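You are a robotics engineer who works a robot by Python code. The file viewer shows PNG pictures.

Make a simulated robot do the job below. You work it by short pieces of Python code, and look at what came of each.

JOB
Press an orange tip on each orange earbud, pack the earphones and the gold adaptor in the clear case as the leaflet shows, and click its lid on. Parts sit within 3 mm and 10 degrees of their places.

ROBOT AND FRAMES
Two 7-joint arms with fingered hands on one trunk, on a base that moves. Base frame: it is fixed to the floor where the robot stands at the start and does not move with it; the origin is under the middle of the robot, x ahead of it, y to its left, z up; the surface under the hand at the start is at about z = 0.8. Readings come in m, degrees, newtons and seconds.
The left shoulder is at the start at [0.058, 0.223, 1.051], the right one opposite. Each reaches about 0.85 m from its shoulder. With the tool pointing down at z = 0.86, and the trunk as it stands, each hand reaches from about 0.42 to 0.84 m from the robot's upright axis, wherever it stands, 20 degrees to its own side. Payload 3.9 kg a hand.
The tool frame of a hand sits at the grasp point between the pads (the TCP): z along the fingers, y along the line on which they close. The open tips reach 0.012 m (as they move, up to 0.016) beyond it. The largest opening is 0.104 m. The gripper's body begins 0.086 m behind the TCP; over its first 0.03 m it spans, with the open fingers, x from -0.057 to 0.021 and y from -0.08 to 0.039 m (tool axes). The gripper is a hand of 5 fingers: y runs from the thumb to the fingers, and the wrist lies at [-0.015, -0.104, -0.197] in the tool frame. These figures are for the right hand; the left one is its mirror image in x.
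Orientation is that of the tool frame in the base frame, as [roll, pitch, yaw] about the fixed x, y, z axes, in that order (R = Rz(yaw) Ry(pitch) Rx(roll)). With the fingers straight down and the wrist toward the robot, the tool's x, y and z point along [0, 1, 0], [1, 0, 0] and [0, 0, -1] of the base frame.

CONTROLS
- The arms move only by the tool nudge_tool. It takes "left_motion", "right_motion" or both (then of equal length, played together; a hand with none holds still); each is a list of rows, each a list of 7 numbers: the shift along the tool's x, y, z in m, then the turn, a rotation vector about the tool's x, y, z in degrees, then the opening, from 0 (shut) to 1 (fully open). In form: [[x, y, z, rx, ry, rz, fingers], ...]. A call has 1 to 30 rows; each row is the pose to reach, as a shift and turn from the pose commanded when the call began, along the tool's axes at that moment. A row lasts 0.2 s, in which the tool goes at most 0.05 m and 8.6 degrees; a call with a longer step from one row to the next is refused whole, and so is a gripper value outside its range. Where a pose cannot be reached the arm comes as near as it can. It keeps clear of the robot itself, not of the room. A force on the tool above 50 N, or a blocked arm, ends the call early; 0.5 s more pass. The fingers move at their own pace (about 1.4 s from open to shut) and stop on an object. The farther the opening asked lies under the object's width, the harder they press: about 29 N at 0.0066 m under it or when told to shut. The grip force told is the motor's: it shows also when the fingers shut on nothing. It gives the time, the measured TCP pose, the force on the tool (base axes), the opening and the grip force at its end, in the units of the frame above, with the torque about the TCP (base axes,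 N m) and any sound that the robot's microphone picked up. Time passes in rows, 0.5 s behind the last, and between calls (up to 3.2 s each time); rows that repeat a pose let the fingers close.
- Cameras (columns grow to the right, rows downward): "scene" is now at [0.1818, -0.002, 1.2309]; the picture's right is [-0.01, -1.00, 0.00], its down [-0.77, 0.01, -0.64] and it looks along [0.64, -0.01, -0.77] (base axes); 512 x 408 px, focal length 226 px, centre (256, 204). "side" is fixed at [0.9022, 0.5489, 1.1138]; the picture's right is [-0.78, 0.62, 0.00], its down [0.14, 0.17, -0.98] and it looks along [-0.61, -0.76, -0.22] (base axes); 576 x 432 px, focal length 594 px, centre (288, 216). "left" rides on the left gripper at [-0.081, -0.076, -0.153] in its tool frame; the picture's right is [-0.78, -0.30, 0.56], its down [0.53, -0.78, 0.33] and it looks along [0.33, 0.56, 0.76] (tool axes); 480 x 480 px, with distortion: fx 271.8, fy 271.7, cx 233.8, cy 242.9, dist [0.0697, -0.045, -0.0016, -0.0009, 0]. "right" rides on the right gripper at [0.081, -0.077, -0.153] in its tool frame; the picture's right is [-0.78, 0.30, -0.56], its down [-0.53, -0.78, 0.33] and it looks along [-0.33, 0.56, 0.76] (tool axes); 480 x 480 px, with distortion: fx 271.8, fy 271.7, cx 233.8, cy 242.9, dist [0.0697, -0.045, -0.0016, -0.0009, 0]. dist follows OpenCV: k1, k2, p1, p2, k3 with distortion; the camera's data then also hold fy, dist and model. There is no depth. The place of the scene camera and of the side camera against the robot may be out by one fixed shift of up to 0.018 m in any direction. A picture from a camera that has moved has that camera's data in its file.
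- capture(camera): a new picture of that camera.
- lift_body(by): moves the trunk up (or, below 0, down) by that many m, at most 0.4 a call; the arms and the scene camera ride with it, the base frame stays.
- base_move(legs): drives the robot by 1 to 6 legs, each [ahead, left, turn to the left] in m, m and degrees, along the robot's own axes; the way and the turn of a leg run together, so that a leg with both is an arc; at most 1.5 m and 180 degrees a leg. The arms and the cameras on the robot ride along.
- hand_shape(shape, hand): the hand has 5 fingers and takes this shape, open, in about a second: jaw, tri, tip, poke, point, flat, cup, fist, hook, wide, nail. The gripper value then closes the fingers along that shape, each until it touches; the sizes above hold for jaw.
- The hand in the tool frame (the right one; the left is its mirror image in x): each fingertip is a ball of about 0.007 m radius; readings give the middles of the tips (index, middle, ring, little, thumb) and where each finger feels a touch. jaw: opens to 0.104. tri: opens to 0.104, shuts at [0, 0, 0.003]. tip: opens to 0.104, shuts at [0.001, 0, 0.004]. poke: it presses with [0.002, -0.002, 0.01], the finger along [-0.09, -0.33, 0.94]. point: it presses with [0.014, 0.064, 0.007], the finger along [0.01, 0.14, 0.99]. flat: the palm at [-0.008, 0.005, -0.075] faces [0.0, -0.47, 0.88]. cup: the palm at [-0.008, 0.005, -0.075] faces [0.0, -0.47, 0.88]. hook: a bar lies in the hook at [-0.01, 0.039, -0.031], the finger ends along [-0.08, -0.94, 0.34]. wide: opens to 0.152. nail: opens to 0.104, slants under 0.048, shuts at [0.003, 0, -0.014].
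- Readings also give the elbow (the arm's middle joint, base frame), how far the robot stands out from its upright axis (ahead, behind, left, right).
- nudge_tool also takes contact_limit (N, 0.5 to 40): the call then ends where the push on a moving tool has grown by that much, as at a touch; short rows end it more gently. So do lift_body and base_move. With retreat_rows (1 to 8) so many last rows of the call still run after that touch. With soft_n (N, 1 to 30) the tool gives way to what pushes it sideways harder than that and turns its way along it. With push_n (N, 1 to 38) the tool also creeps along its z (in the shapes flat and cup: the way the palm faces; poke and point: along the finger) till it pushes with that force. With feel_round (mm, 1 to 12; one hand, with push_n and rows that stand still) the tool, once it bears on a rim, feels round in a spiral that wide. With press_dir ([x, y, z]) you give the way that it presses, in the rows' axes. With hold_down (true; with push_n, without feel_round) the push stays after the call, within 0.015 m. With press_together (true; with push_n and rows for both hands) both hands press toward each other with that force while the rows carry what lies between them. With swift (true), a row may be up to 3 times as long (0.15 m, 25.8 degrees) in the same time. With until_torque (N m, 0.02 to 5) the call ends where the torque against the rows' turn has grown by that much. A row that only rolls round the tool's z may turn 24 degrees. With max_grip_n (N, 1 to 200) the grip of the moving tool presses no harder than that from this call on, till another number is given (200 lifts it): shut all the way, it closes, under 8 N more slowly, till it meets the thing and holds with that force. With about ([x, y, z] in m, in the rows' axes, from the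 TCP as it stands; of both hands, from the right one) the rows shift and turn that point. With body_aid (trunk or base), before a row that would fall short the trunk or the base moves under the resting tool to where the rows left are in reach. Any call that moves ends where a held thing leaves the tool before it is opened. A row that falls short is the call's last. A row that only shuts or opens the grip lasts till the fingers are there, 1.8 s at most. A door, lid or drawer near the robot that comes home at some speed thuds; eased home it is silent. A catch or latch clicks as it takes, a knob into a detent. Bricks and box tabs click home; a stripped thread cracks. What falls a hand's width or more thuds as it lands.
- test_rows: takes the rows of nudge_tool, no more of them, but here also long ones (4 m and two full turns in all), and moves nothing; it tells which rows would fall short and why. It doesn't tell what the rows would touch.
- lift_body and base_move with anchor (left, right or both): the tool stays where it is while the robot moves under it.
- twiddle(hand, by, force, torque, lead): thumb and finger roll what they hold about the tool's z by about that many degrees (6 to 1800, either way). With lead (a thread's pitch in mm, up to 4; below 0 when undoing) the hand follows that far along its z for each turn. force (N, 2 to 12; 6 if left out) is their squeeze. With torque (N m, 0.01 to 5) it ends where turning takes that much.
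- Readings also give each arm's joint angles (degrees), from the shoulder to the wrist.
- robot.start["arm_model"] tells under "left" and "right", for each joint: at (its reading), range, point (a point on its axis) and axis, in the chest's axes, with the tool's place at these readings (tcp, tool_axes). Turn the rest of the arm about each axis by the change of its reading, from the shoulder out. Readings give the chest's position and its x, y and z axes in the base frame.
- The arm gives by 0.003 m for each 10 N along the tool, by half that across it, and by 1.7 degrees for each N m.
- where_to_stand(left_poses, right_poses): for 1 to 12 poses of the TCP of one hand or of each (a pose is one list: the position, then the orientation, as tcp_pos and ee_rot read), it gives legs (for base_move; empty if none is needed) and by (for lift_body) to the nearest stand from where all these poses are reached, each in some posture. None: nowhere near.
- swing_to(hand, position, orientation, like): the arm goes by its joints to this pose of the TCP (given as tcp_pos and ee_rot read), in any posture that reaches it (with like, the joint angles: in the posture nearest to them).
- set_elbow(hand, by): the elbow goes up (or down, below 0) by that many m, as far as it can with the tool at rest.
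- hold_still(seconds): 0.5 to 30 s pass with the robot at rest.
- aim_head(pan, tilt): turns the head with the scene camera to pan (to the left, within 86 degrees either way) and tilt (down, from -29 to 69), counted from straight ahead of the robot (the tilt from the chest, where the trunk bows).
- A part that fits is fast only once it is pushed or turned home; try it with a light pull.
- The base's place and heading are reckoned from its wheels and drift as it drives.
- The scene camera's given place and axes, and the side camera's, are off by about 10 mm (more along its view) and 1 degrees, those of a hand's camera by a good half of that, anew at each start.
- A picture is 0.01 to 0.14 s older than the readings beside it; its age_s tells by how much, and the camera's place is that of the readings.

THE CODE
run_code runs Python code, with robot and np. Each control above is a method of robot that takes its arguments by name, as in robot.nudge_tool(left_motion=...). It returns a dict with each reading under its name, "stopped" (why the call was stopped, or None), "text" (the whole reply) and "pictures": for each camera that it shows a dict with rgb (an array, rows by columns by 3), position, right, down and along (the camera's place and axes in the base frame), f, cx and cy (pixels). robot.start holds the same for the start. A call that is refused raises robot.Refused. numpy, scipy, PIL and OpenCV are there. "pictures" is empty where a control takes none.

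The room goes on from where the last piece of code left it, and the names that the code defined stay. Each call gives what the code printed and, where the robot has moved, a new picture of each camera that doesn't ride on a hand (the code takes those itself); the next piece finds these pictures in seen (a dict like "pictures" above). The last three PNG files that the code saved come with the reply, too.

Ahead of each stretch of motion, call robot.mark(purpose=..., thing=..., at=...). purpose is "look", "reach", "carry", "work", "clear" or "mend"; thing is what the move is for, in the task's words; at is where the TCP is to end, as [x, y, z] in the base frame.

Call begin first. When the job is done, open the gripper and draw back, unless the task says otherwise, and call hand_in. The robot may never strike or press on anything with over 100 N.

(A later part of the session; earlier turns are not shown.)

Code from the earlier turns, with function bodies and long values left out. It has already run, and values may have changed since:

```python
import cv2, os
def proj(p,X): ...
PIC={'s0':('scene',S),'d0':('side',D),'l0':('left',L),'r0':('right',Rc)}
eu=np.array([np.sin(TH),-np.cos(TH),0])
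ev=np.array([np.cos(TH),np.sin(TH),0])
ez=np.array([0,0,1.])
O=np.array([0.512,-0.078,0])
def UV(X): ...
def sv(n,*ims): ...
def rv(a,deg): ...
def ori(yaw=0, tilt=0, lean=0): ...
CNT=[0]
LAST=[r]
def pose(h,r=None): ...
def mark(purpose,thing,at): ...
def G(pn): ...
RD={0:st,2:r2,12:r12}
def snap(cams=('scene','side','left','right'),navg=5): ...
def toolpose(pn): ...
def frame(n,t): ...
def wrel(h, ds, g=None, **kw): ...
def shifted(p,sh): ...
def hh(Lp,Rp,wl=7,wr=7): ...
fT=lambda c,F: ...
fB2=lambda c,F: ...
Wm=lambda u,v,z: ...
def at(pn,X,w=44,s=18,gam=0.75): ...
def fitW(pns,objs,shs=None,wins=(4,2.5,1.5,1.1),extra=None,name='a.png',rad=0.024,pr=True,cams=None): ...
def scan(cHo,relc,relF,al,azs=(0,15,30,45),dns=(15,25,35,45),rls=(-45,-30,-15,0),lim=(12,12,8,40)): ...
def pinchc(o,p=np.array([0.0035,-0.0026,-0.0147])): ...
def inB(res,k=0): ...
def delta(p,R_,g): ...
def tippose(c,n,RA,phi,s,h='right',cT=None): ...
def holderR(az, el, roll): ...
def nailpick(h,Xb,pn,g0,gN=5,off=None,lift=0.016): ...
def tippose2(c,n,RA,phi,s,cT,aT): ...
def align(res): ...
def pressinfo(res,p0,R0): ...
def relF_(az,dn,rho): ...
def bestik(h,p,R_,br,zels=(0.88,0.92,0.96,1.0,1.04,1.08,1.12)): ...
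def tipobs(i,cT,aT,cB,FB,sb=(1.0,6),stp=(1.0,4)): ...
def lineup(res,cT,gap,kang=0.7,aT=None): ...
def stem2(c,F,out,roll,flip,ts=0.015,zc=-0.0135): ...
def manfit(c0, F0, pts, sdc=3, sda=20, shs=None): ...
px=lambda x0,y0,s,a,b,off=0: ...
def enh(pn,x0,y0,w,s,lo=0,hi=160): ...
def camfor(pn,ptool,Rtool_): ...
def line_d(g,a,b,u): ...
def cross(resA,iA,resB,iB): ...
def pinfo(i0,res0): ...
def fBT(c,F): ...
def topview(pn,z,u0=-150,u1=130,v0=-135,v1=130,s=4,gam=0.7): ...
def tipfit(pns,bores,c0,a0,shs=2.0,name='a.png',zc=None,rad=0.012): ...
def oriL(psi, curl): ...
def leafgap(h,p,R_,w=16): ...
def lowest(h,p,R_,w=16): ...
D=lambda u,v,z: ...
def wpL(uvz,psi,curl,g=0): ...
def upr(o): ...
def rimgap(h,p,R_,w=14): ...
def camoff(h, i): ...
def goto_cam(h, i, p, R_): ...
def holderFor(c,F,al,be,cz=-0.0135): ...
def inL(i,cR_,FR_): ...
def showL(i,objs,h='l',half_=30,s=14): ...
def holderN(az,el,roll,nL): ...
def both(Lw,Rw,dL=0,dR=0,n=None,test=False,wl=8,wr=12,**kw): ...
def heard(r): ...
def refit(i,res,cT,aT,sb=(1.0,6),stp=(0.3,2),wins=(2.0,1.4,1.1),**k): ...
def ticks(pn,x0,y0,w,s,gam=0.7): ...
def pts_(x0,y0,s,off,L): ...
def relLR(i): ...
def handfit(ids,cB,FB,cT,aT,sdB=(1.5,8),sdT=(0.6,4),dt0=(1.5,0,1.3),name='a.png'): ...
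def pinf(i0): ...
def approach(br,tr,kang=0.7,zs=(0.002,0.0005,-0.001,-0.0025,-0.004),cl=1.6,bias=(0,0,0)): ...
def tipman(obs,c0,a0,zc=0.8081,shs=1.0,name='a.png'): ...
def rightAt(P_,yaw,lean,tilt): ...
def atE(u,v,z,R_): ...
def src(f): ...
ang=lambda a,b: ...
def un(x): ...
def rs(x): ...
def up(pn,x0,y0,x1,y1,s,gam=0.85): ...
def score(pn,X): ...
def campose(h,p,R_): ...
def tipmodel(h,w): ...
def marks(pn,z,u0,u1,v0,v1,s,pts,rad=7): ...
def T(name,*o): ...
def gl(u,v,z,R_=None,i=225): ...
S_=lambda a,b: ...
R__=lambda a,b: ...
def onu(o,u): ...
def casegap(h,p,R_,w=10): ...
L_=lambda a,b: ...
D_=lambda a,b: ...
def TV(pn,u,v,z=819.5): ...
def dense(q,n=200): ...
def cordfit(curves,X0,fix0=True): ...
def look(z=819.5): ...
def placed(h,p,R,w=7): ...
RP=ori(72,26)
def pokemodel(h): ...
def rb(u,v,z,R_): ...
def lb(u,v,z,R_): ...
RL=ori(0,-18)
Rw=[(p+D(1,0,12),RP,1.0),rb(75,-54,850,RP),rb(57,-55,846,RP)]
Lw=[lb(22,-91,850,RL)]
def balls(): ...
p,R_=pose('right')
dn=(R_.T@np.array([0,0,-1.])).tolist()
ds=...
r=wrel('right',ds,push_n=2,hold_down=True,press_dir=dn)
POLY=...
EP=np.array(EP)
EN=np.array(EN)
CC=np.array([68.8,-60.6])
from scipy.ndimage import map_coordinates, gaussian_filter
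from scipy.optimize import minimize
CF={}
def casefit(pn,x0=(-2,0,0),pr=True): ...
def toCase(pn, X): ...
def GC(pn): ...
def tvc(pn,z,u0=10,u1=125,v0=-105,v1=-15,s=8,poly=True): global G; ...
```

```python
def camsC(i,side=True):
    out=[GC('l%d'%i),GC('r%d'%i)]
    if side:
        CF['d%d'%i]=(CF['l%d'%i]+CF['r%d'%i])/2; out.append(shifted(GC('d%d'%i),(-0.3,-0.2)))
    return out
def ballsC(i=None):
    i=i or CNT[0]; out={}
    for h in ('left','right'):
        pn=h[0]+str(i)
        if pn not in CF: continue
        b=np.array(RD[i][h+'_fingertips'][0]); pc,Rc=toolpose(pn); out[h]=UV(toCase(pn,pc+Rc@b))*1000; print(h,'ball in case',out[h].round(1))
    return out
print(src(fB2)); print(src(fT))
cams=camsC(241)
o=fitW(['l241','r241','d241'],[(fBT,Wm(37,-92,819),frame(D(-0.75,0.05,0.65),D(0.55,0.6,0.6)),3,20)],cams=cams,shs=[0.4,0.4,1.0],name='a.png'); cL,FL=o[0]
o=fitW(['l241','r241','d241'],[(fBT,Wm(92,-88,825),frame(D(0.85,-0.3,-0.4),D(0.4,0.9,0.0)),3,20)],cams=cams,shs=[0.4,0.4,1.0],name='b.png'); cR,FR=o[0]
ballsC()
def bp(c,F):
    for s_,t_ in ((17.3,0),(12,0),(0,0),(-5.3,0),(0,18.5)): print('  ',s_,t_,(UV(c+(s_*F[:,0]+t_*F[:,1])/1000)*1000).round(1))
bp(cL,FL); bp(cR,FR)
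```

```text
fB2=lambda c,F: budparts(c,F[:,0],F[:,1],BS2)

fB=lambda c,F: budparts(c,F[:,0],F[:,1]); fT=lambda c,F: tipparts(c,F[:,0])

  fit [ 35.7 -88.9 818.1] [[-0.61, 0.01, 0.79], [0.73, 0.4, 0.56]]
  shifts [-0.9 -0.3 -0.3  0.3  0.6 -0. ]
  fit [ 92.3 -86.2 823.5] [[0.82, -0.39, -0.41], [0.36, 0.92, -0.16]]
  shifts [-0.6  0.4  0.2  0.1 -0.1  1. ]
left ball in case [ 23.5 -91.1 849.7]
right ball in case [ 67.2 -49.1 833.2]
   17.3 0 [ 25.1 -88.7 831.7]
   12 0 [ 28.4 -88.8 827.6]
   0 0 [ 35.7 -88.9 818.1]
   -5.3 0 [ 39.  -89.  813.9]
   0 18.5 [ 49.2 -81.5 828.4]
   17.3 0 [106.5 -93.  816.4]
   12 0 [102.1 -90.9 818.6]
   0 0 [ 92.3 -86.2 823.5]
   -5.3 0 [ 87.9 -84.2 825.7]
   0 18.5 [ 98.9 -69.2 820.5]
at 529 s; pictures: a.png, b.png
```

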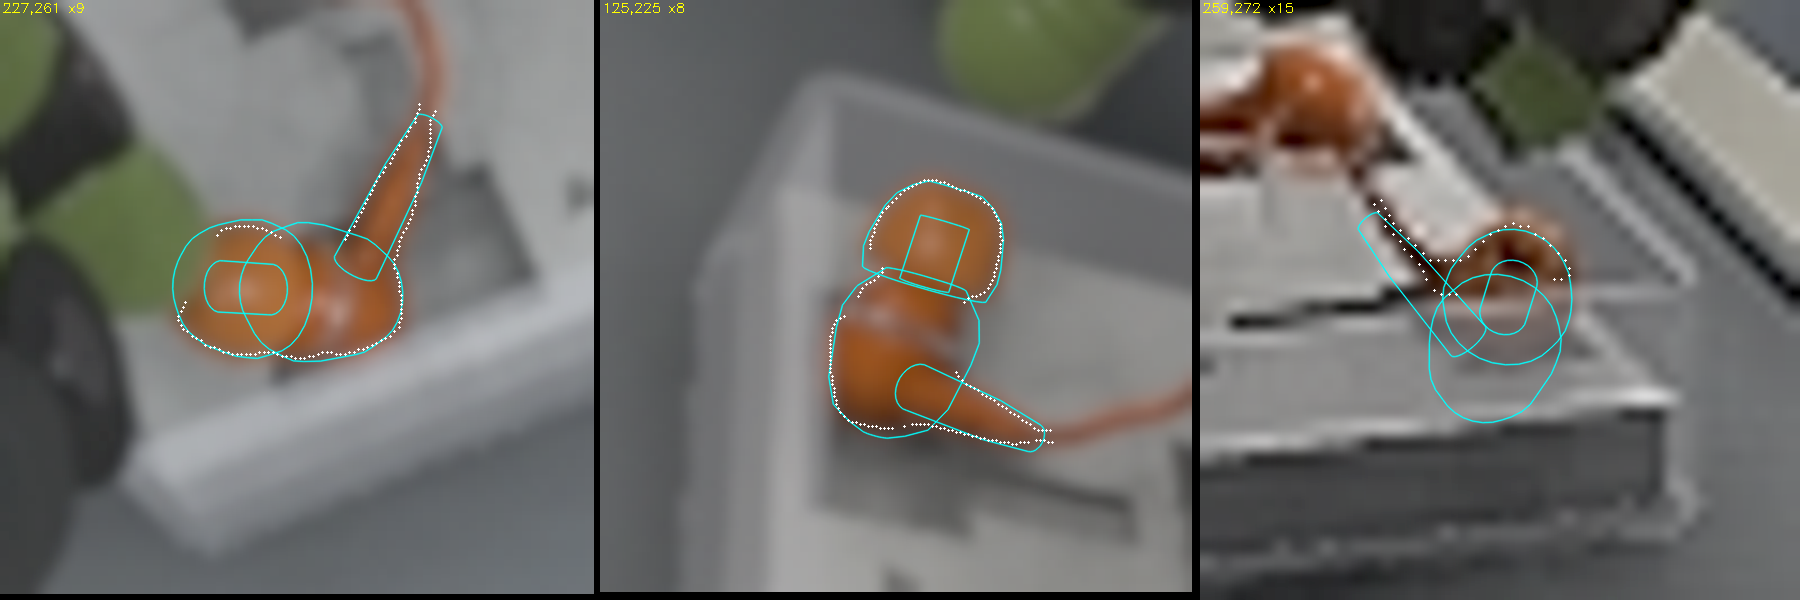

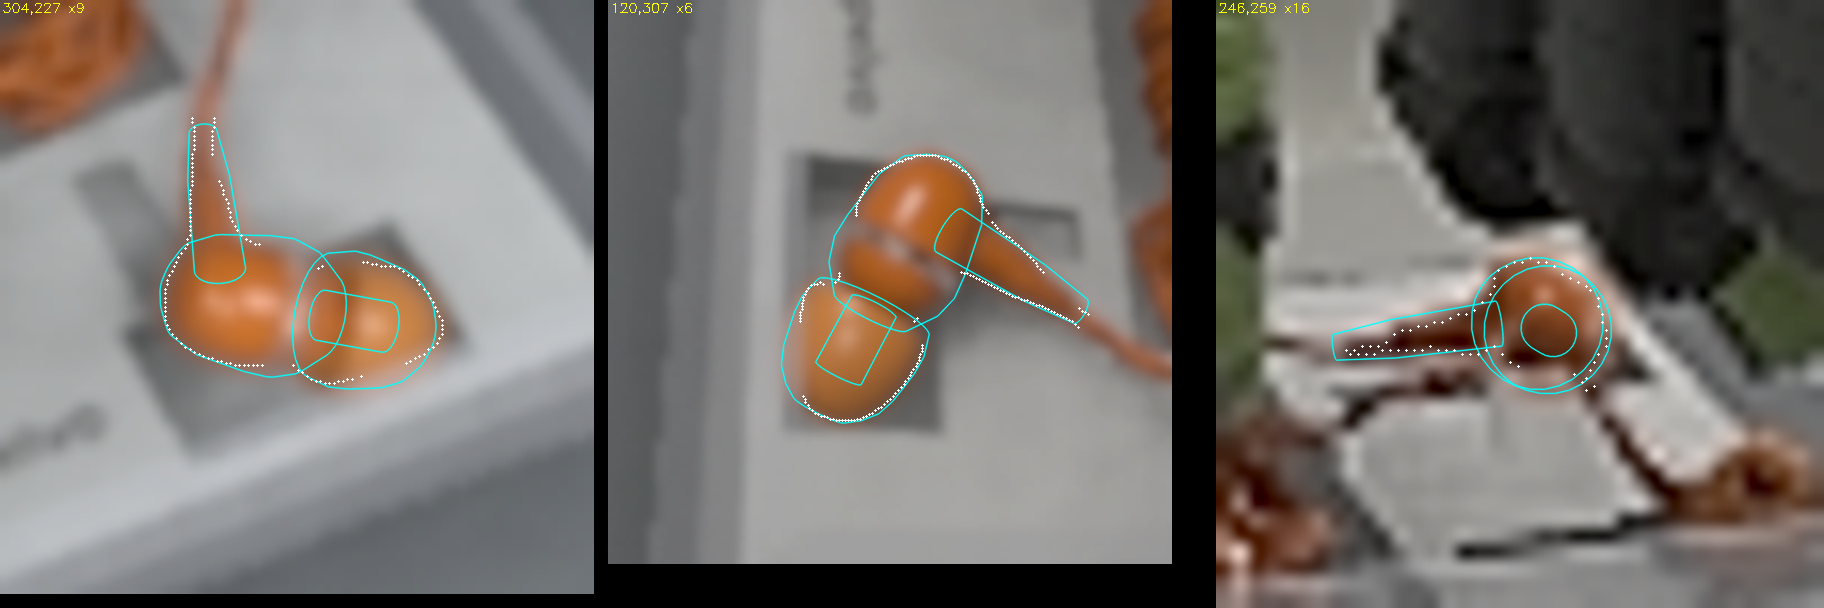

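```python
def lookC(z=819.5,fit=None):
    snap(navg=6); i=CNT[0]
    for h in 'lr':
        prev=[k for k in CF if k[0]==h][-1]; casefit(h+str(i),tuple(CF[prev][:2])+(0,))
    sv('a.png',at('l%d'%i,Wm(64,-66,825),190,5),ticks('d%d'%i,215,255,75,12,0.9)); sv('b.png',tvc('r%d'%i,z),tvc('l%d'%i,z)); return ballsC(i)
p,R_=pose('left')
mark('work','left earbud',p+D(4.3,1.2,-13.5))
r=wrel('left',[D(2.5,1,-3),D(4,1.4,-6),D(4,1.3,-8.5),D(4,1.3,-11),D(4.3,1.2,-13.5)],contact_limit=2.5); heard(r)
B=lookC()
```

```text
stopped: None | clock 530.7 | {'left_touch': [[-0.0014, 0.0001, 0.0089], None, None, None, None], 'right_still pressing with': 2, 'right_touch': [[0.0013, -0.0026, 0.0096], None, None, None, None], "left joints allow a turn about the tool's z of": [230.0, -100.0], 'stops so far': 1}
left uvz [ 22.641 -90.756 838.4  ] rot [179.8, 17.8, 69.5] F [0.1, -0.7, 0.8] T [0.01, 0.0, 0.0] w 0.0002 gf 0.0 idx [-0.0018, -0.0004, 0.0031] th [-0.0054, -0.0035, -0.0409] q [83.6, 24.2, -80.3, 121.7, 46.7, -75.2, 82.3]
snap 242
l242 case du,dv,turn [-2.23 -2.45 -0.25] score 131
r242 case du,dv,turn [-2.26 -1.09  0.54] score 123
left ball in case [ 28.  -90.  835.9]
right ball in case [ 66.6 -50.2 833. ]
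at 531 s; pictures: scene, side, a.png, b.png
```

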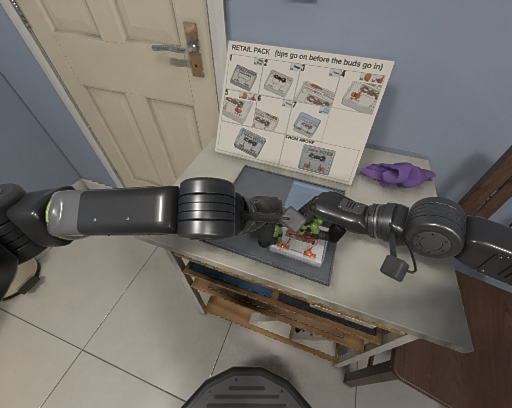

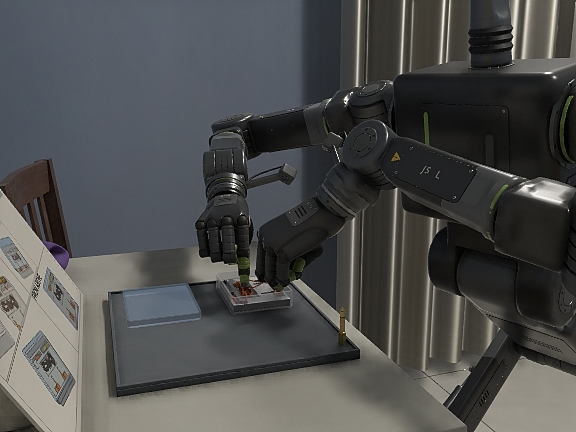

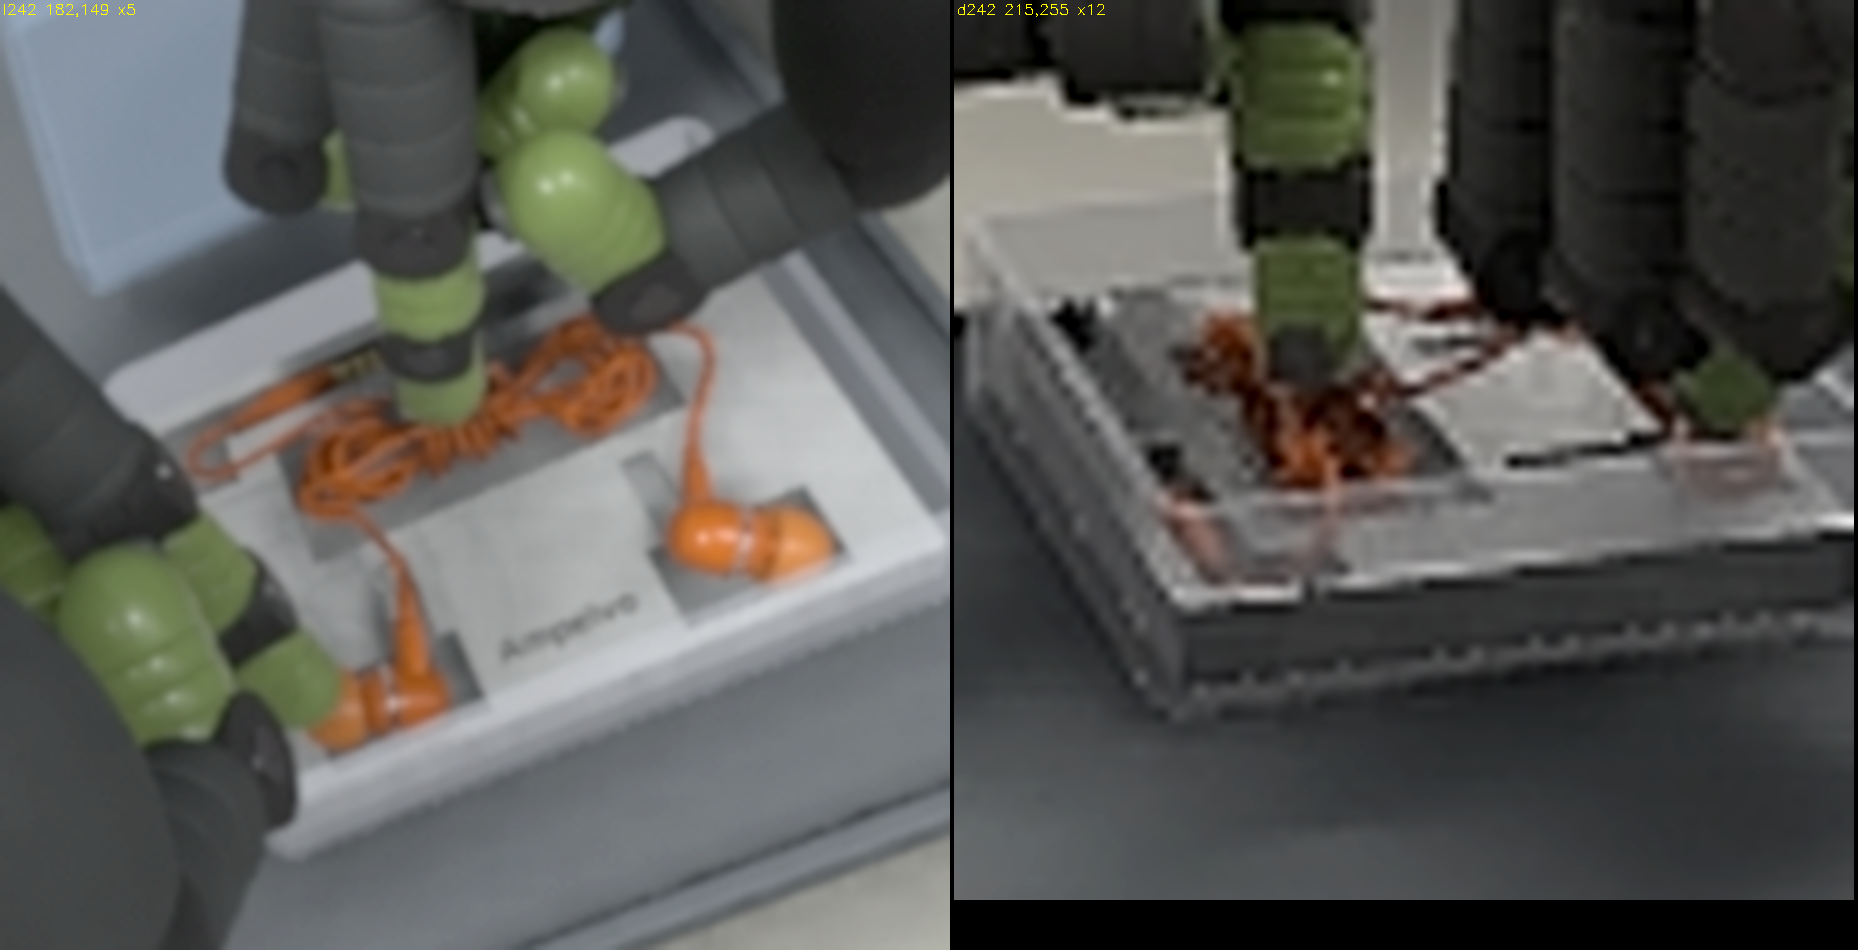

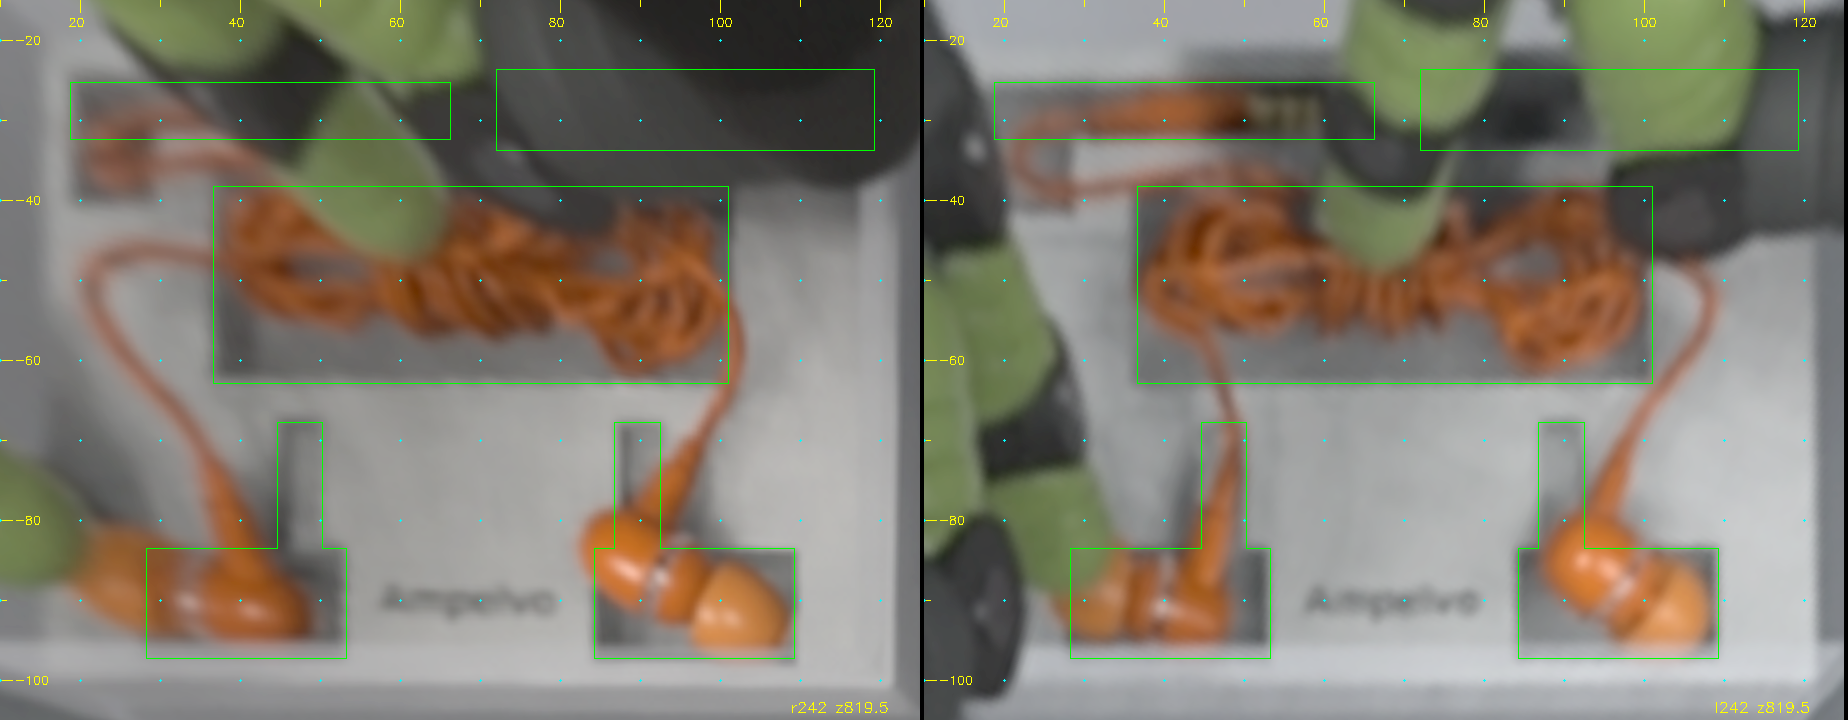

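```python
p,R_=pose('left')
mark('work','left earbud',p+D(3,-0.3,-5))
r=wrel('left',[D(1,0,-0.5),D(2,-0.1,-1.2),D(2.7,-0.2,-2.3),D(3,-0.3,-3.6),D(3,-0.3,-5)],contact_limit=2.5); heard(r)
B=lookC()
o=fitW(['l%d'%CNT[0],'r%d'%CNT[0]],[(fBT,Wm(47,-90.5,819),frame(D(-1,0,0.1),D(0.05,0.75,0.6)),3,20)],cams=camsC(CNT[0],False),shs=[0.4,0.4],name='c.png'); cL,FL=o[0]; bp(cL,FL)
```

```text
stopped: None | clock 532.2 | {'left_touch': [[-0.0023, 0.0011, 0.0097], None, None, None, None], 'right_still pressing with': 2, 'right_touch': [[0.0, -0.0018, 0.009], None, None, None, None], "left joints allow a turn about the tool's z of": [230.0, -100.0], 'stops so far': 1}
left uvz [ 27.277 -91.142 832.9  ] rot [179.8, 17.8, 69.5] F [-0.6, -0.6, 1.3] T [-0.01, -0.02, -0.01] w 0.0002 gf 0.1 idx [-0.002, 0.0005, 0.004] th [-0.0054, -0.0035, -0.0409] q [83.1, 23.7, -80.7, 121.5, 45.8, -75.2, 82.7]
snap 243
l243 case du,dv,turn [-2.29 -0.87 -0.61] score 118
r243 case du,dv,turn [-2.26 -1.22  0.1 ] score 109
left ball in case [ 31.1 -89.9 830.9]
right ball in case [ 66.2 -50.  833.1]
  fit [ 47.4 -91.  821.8] [[-0.97, 0.13, -0.18], [-0.01, 0.79, 0.61]]
  shifts [-0.1  0.2  0.2  0.1]
   17.3 0 [ 30.6 -88.7 818.7]
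   12 0 [ 35.7 -89.4 819.6]
   0 0 [ 47.4 -91.  821.8]
   -5.3 0 [ 52.6 -91.7 822.8]
   0 18.5 [ 47.3 -76.3 833.1]
at 532 s; pictures: scene, side, a.png, b.png, c.png
```

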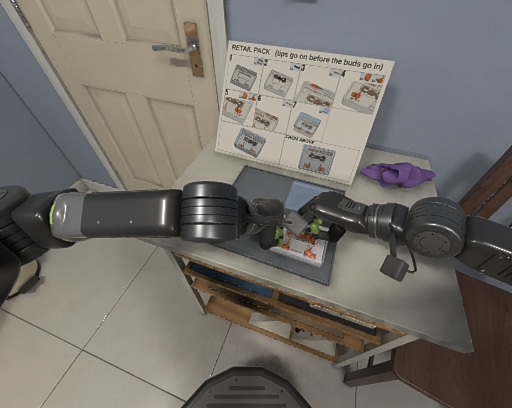

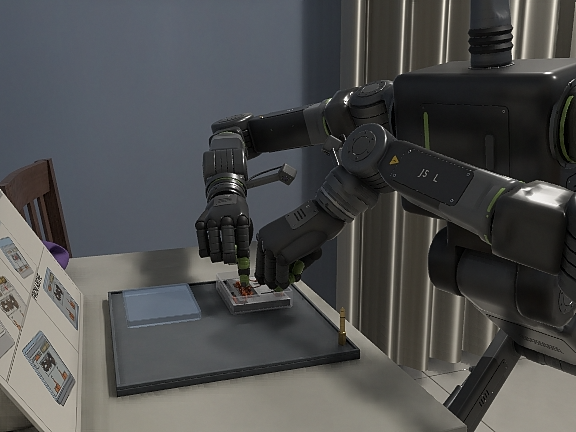

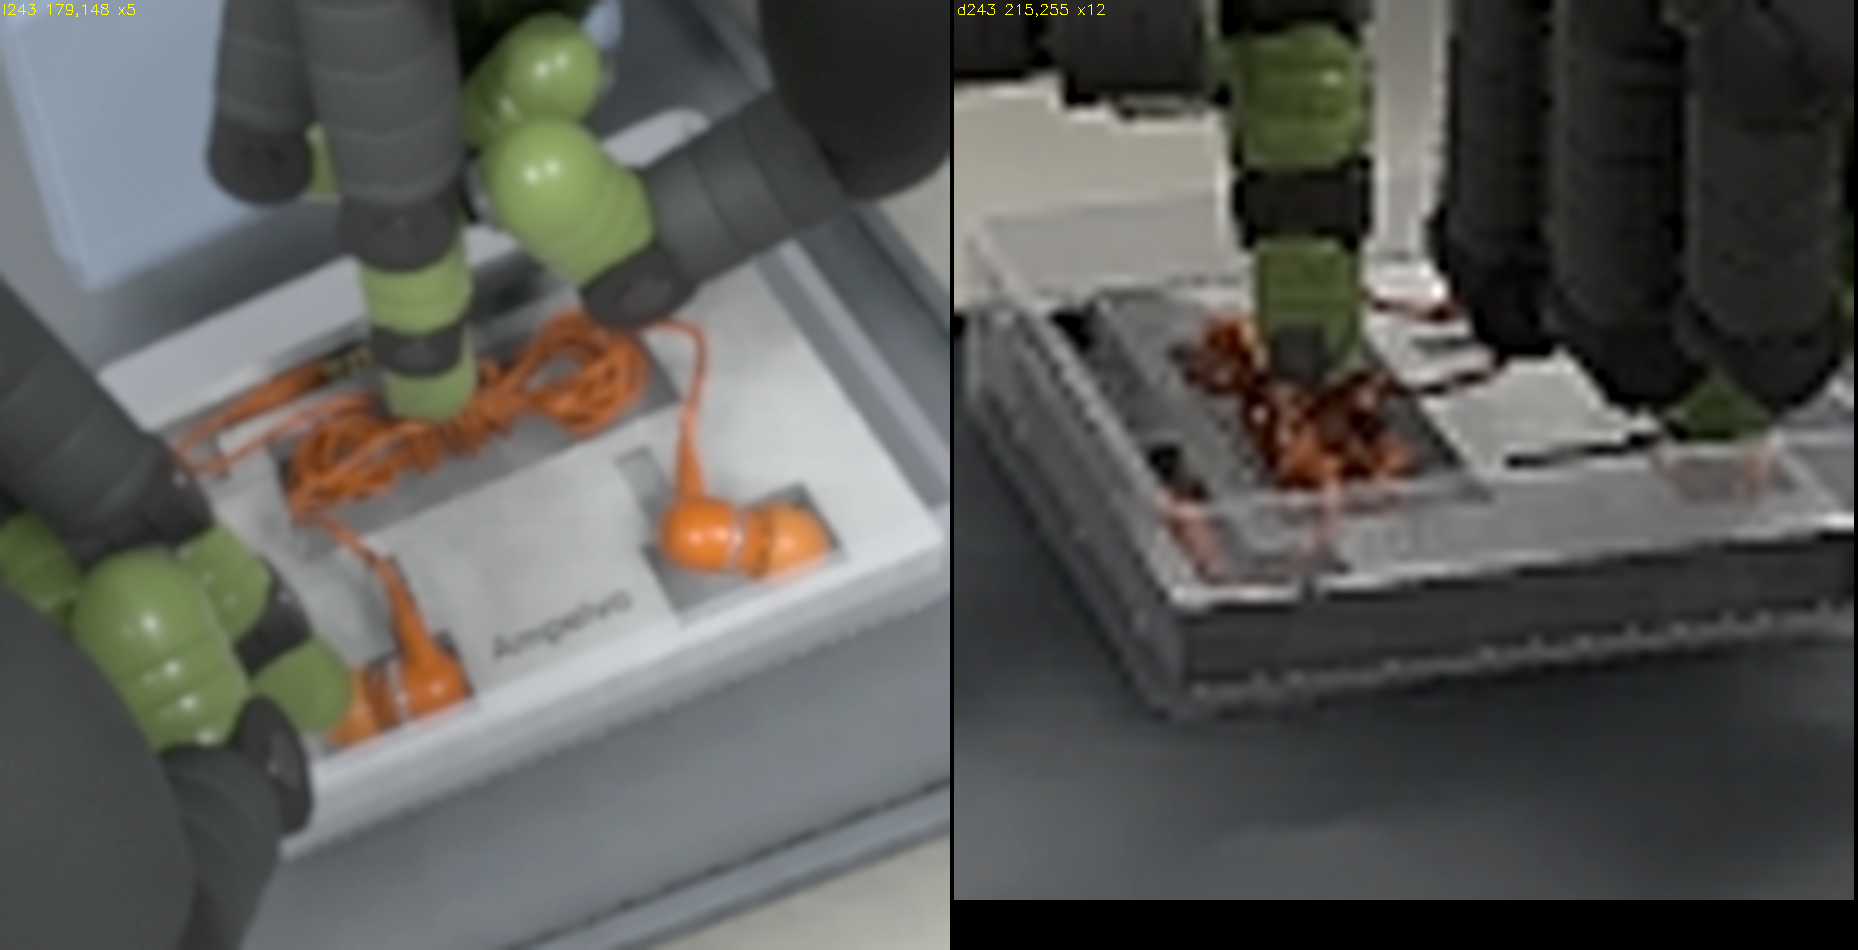

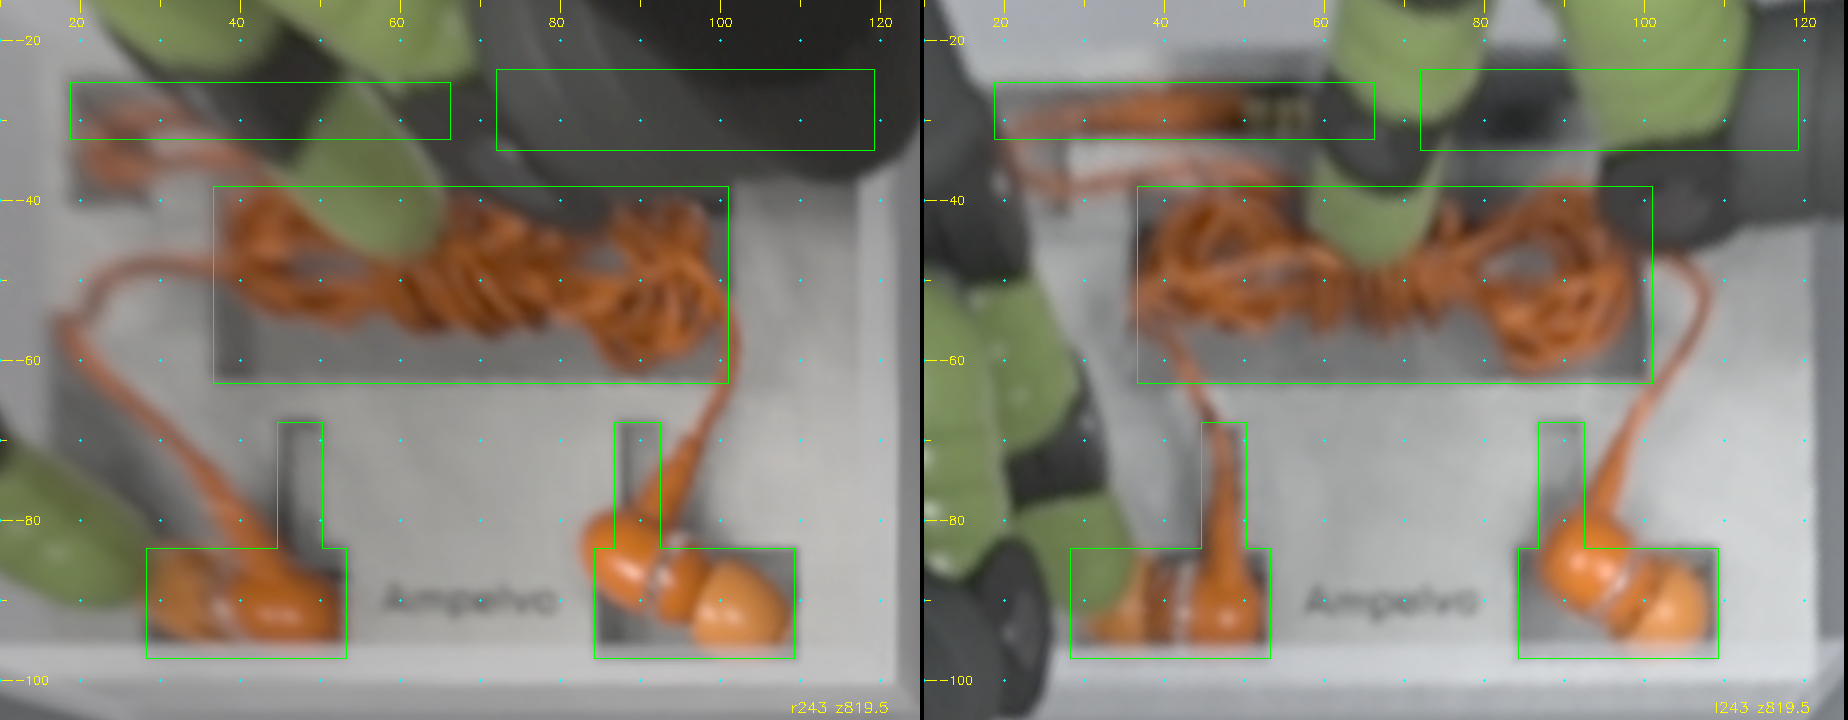

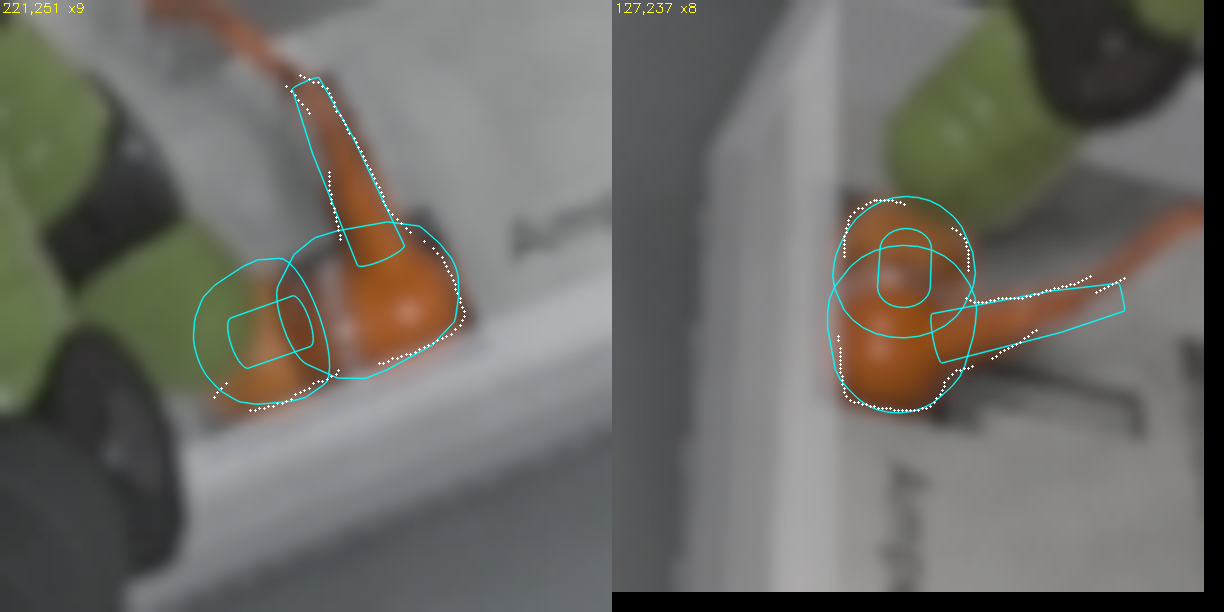

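```python
def gob(h,pts,B=None,**kw):   # ball waypoints in the case frame, as shifts from where the ball was last seen
    b=(B or ballsC())[h]; ds=[D(*(np.array(q,float)-b)) for q in pts]
    p,R_=pose(h); o='right' if h=='left' else 'left'
    gaps=[hh(*((((p+d,R_),pose(o))) if h=='left' else ((pose(o),(p+d,R_)))))[0][0] for d in ds]
    print('hands',np.round(gaps),'wall',[casegap(h,p+d+D(2.3,1,0),R_)[0] for d in ds])
    if kw.pop('test',False): return
    r=wrel(h,ds,**kw); heard(r); return r
pts=[(31.5,-90,835.5),(37,-89,839),(44,-87.5,839),(47,-85.5,836.5),(47,-82.5,834),(47.2,-79.5,832),(47.3,-77,830),(47.4,-75.5,828)]
gob('left',pts,B,test=True)
```

```text
hands [36. 30. 24. 21. 20. 18. 16. 15.] wall [4.4, 6.3, 7.7, 9.0, 11.7, 14.7, 14.0, 12.0]
at 532 s; pictures: none, as the robot has not moved
```

```python
p,R_=pose('left'); mark('work','left earbud',p+D(*(np.array(pts[-1])-B['left'])))
r=gob('left',pts,B,contact_limit=2.0)
B=lookC()
o=fitW(['l%d'%CNT[0],'r%d'%CNT[0]],[(fBT,Wm(47,-90.5,819),frame(D(-1,0,0.0),D(0.0,1,0.1)),3,20)],cams=camsC(CNT[0],False),shs=[0.4,0.4],name='c.png'); cL,FL=o[0]; bp(cL,FL)
```

```text
hands [36. 30. 24. 21. 20. 18. 16. 15.] wall [4.4, 6.3, 7.7, 9.0, 11.7, 14.7, 14.0, 12.0]
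stopped: None | clock 534.5 | {'left_touch': [[-0.0015, -0.0002, 0.0093], None, None, None, None], 'right_still pressing with': 2, "left joints allow a turn about the tool's z of": [220.0, -110.0], 'stops so far': 1}
left uvz [ 41.485 -76.687 830.4  ] rot [179.8, 17.8, 69.5] F [0.8, -0.2, 1.3] T [-0.01, -0.03, 0.02] w 0.0002 gf 0.1 idx [-0.002, 0.0005, 0.004] th [-0.0054, -0.0035, -0.0409] q [83.6, 20.1, -81.5, 117.6, 45.3, -74.6, 82.9]
snap 244
l244 case du,dv,turn [-1.05 -2.12  0.94] score 83
r244 case du,dv,turn [-1.3  -1.5   1.08] score 72
left ball in case [ 46.7 -74.4 827.9]
right ball in case [ 65.9 -50.2 832.8]
  fit [ 46.2 -90.5 821.6] [[-0.99, 0.08, -0.15], [0.1, 0.99, -0.13]]
  shifts [-0.1  0.2  0.2  0.2]
   17.3 0 [ 29.1 -89.  819. ]
   12 0 [ 34.4 -89.5 819.8]
   0 0 [ 46.2 -90.5 821.6]
   -5.3 0 [ 51.4 -90.9 822.4]
   0 18.5 [ 48.1 -72.2 819.2]
at 535 s; pictures: scene, side, a.png, b.png, c.png
```

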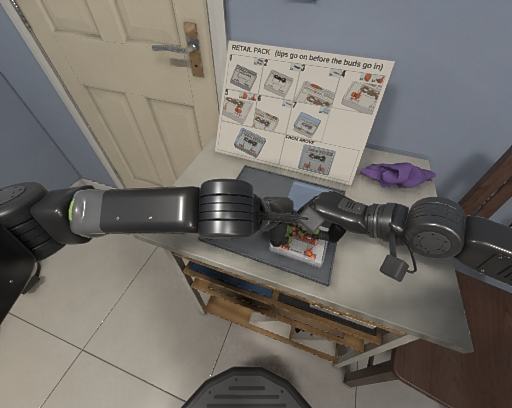

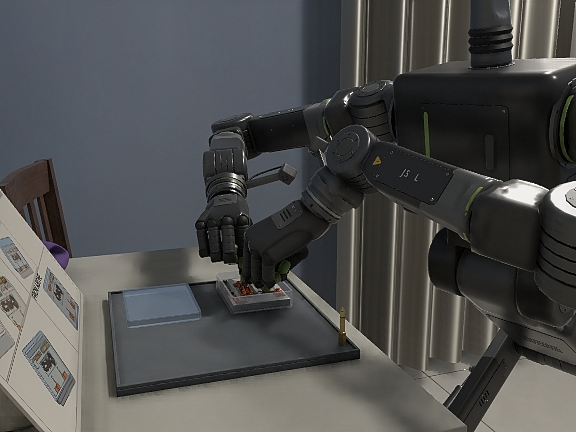

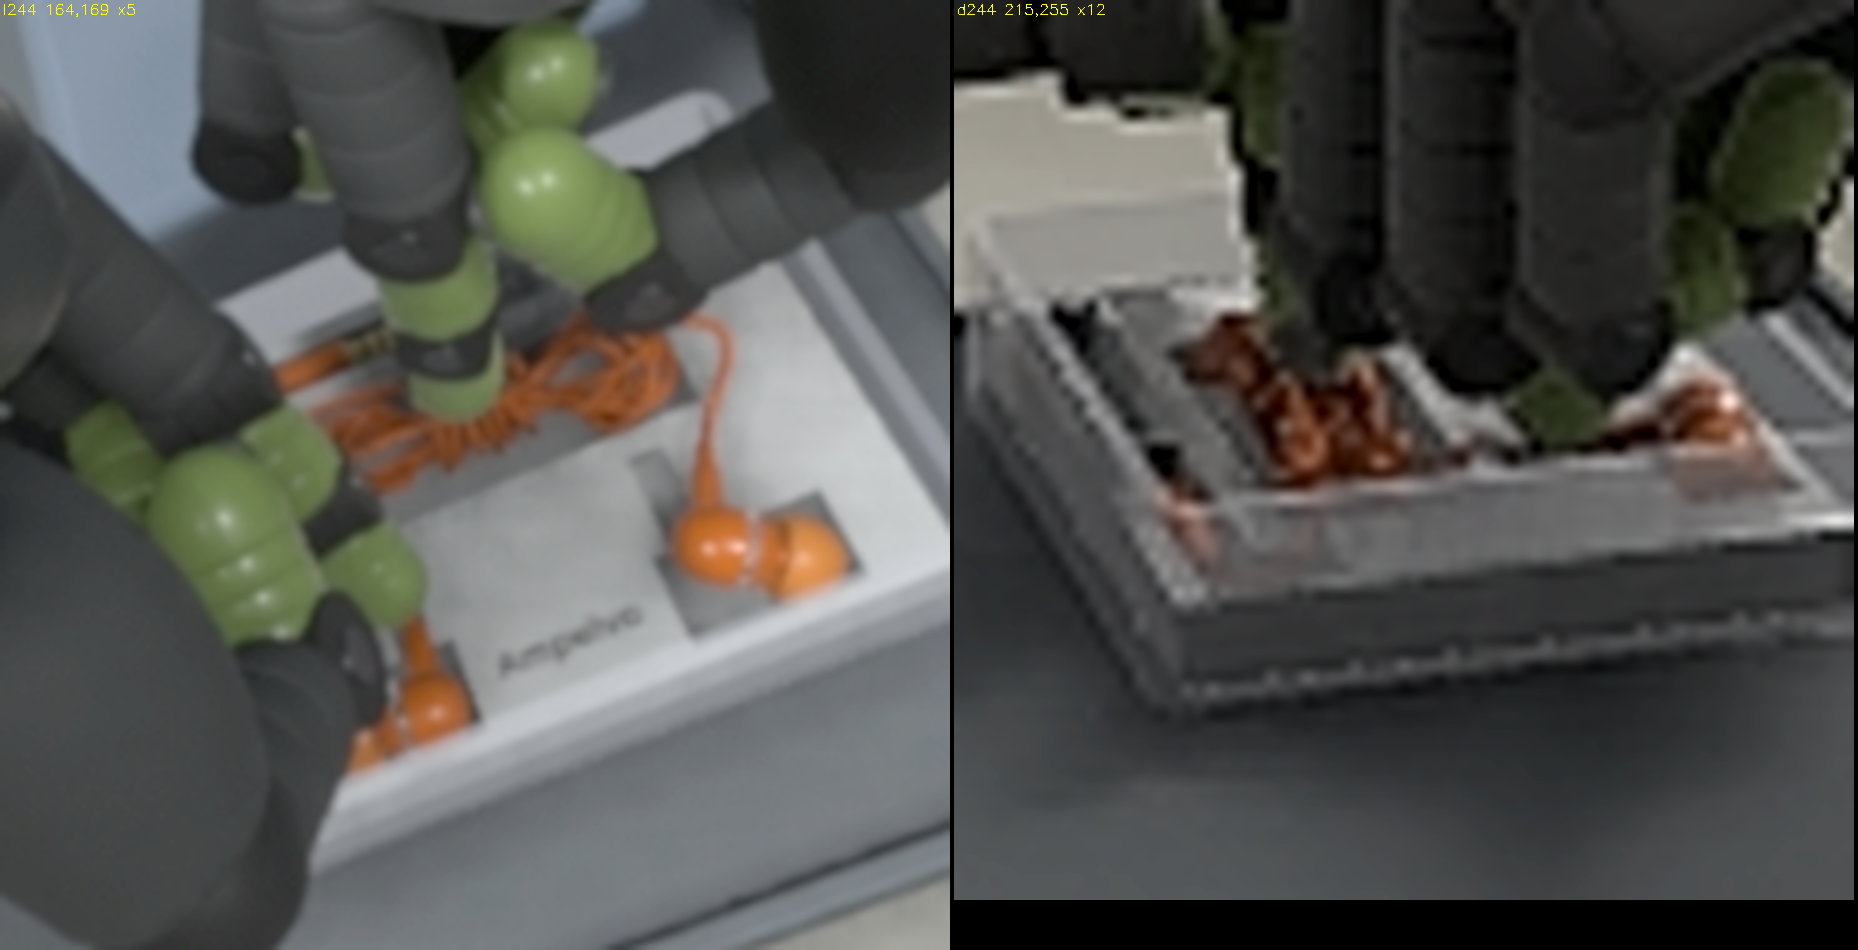

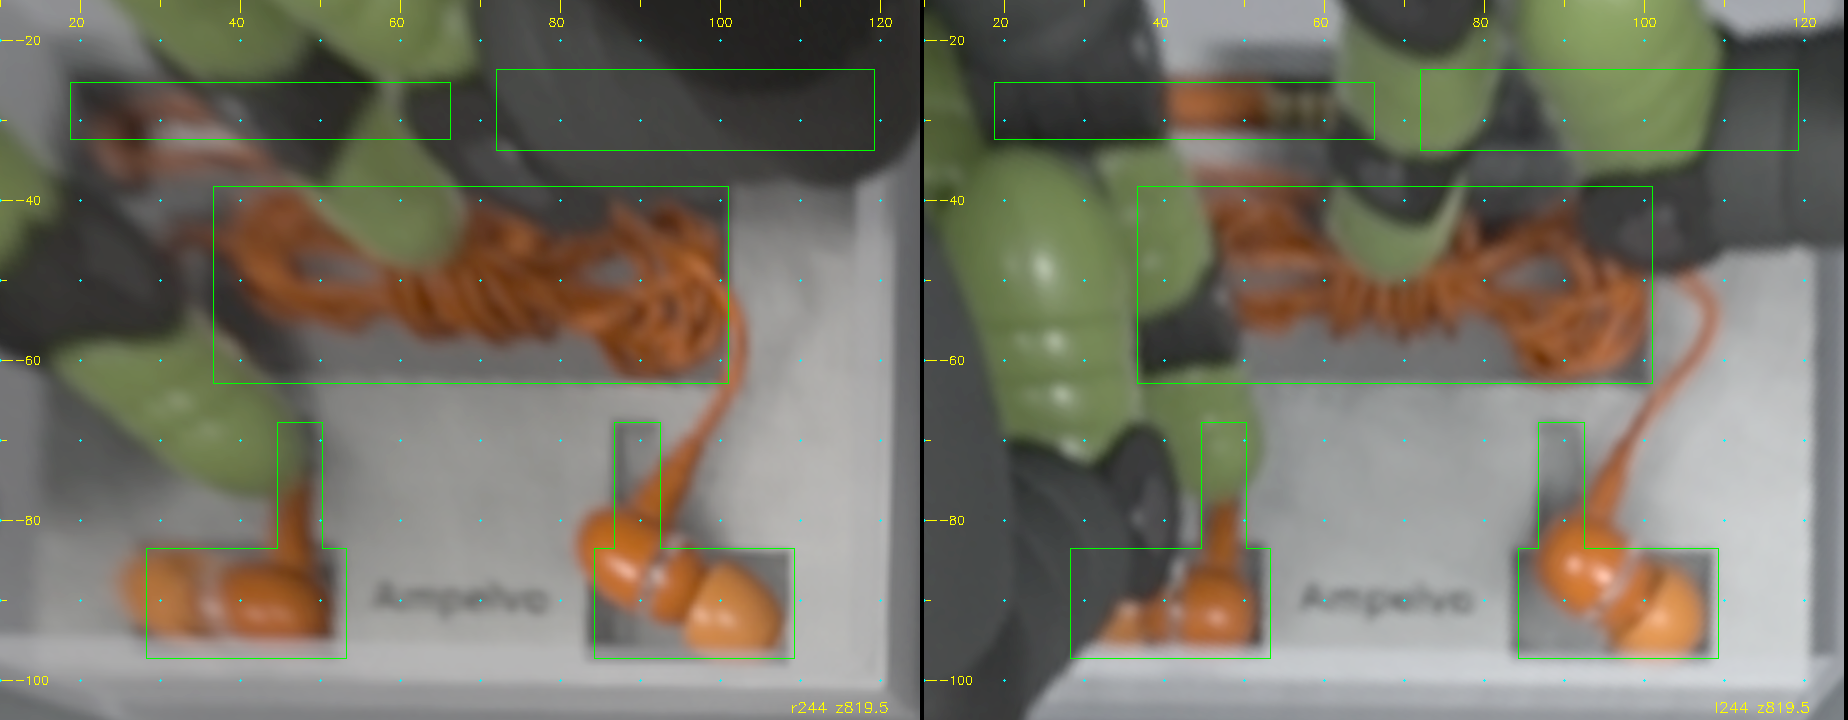

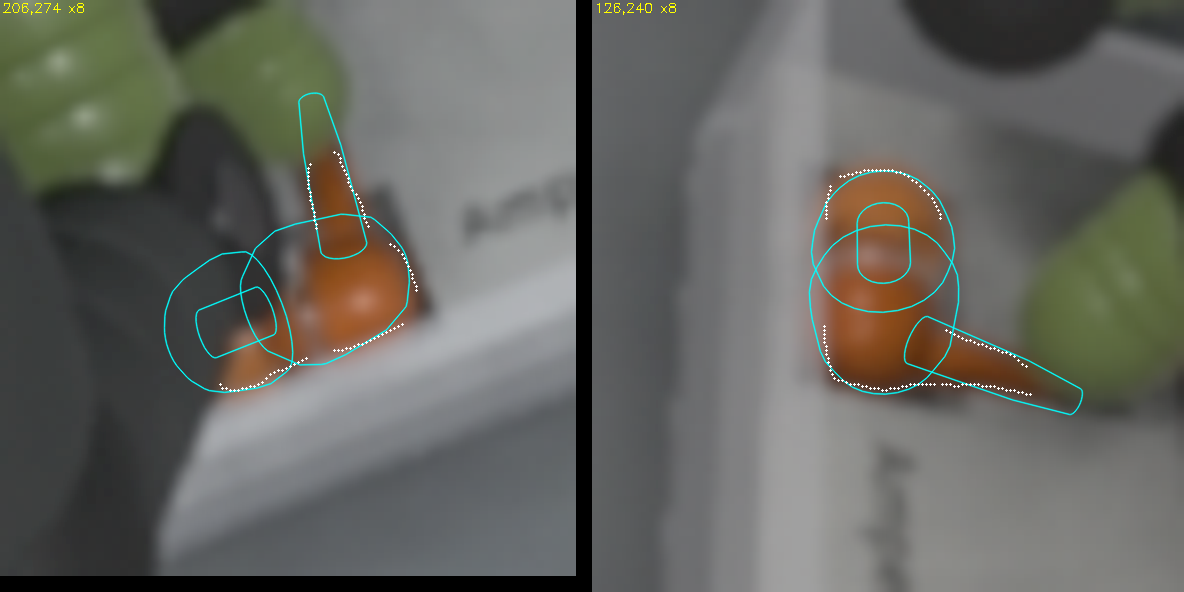

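```python
pts=[(46.7,-75,833),(44,-77,842),(34,-76,852)]
p,R_=pose('left'); mark('reach','left earbud cord',p+D(*(np.array(pts[-1])-B['left'])))
r=gob('left',pts,B)
B=lookC()
o=fitW(['l%d'%CNT[0],'r%d'%CNT[0]],[(fBT,Wm(47,-90.5,820),frame(D(-1,0,0.0),D(0.0,1,0.1)),3,20)],cams=camsC(CNT[0],False),shs=[0.4,0.4],name='c.png'); cL,FL=o[0]; bp(cL,FL)
```

```text
hands [17. 19. 28.] wall [17.9, 17.8, 19.3]
stopped: None | clock 536.4 | {'right_still pressing with': 2, "left joints allow a turn about the tool's z of": [220.0, -110.0], 'stops so far': 1}
left uvz [ 29.189 -78.66  854.3  ] rot [179.8, 17.8, 69.5] F [-0.8, 0.9, -0.6] T [0.01, -0.01, 0.04] w 0.0002 gf 0.0 idx [-0.0032, -0.0009, 0.0029] th [-0.0054, -0.0035, -0.0409] q [85.7, 22.1, -78.8, 118.9, 49.5, -75.8, 81.2]
snap 245
l245 case du,dv,turn [-1.22 -1.67 -1.01] score 131
r245 case du,dv,turn [-2.52 -1.59 -0.31] score 109
left ball in case [ 34.6 -78.  852.9]
right ball in case [ 64.8 -47.8 832.5]
  fit [ 47.5 -91.5 822.2] [[-0.98, -0.01, -0.18], [0.0, 1.0, -0.04]]
  shifts [-0.1 -0.2 -0.2 -0. ]
   17.3 0 [ 30.5 -91.6 819. ]
   12 0 [ 35.8 -91.6 820. ]
   0 0 [ 47.5 -91.5 822.2]
   -5.3 0 [ 52.8 -91.5 823.1]
   0 18.5 [ 47.6 -73.  821.4]
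at 537 s; pictures: scene, side, a.png, b.png, c.png
```

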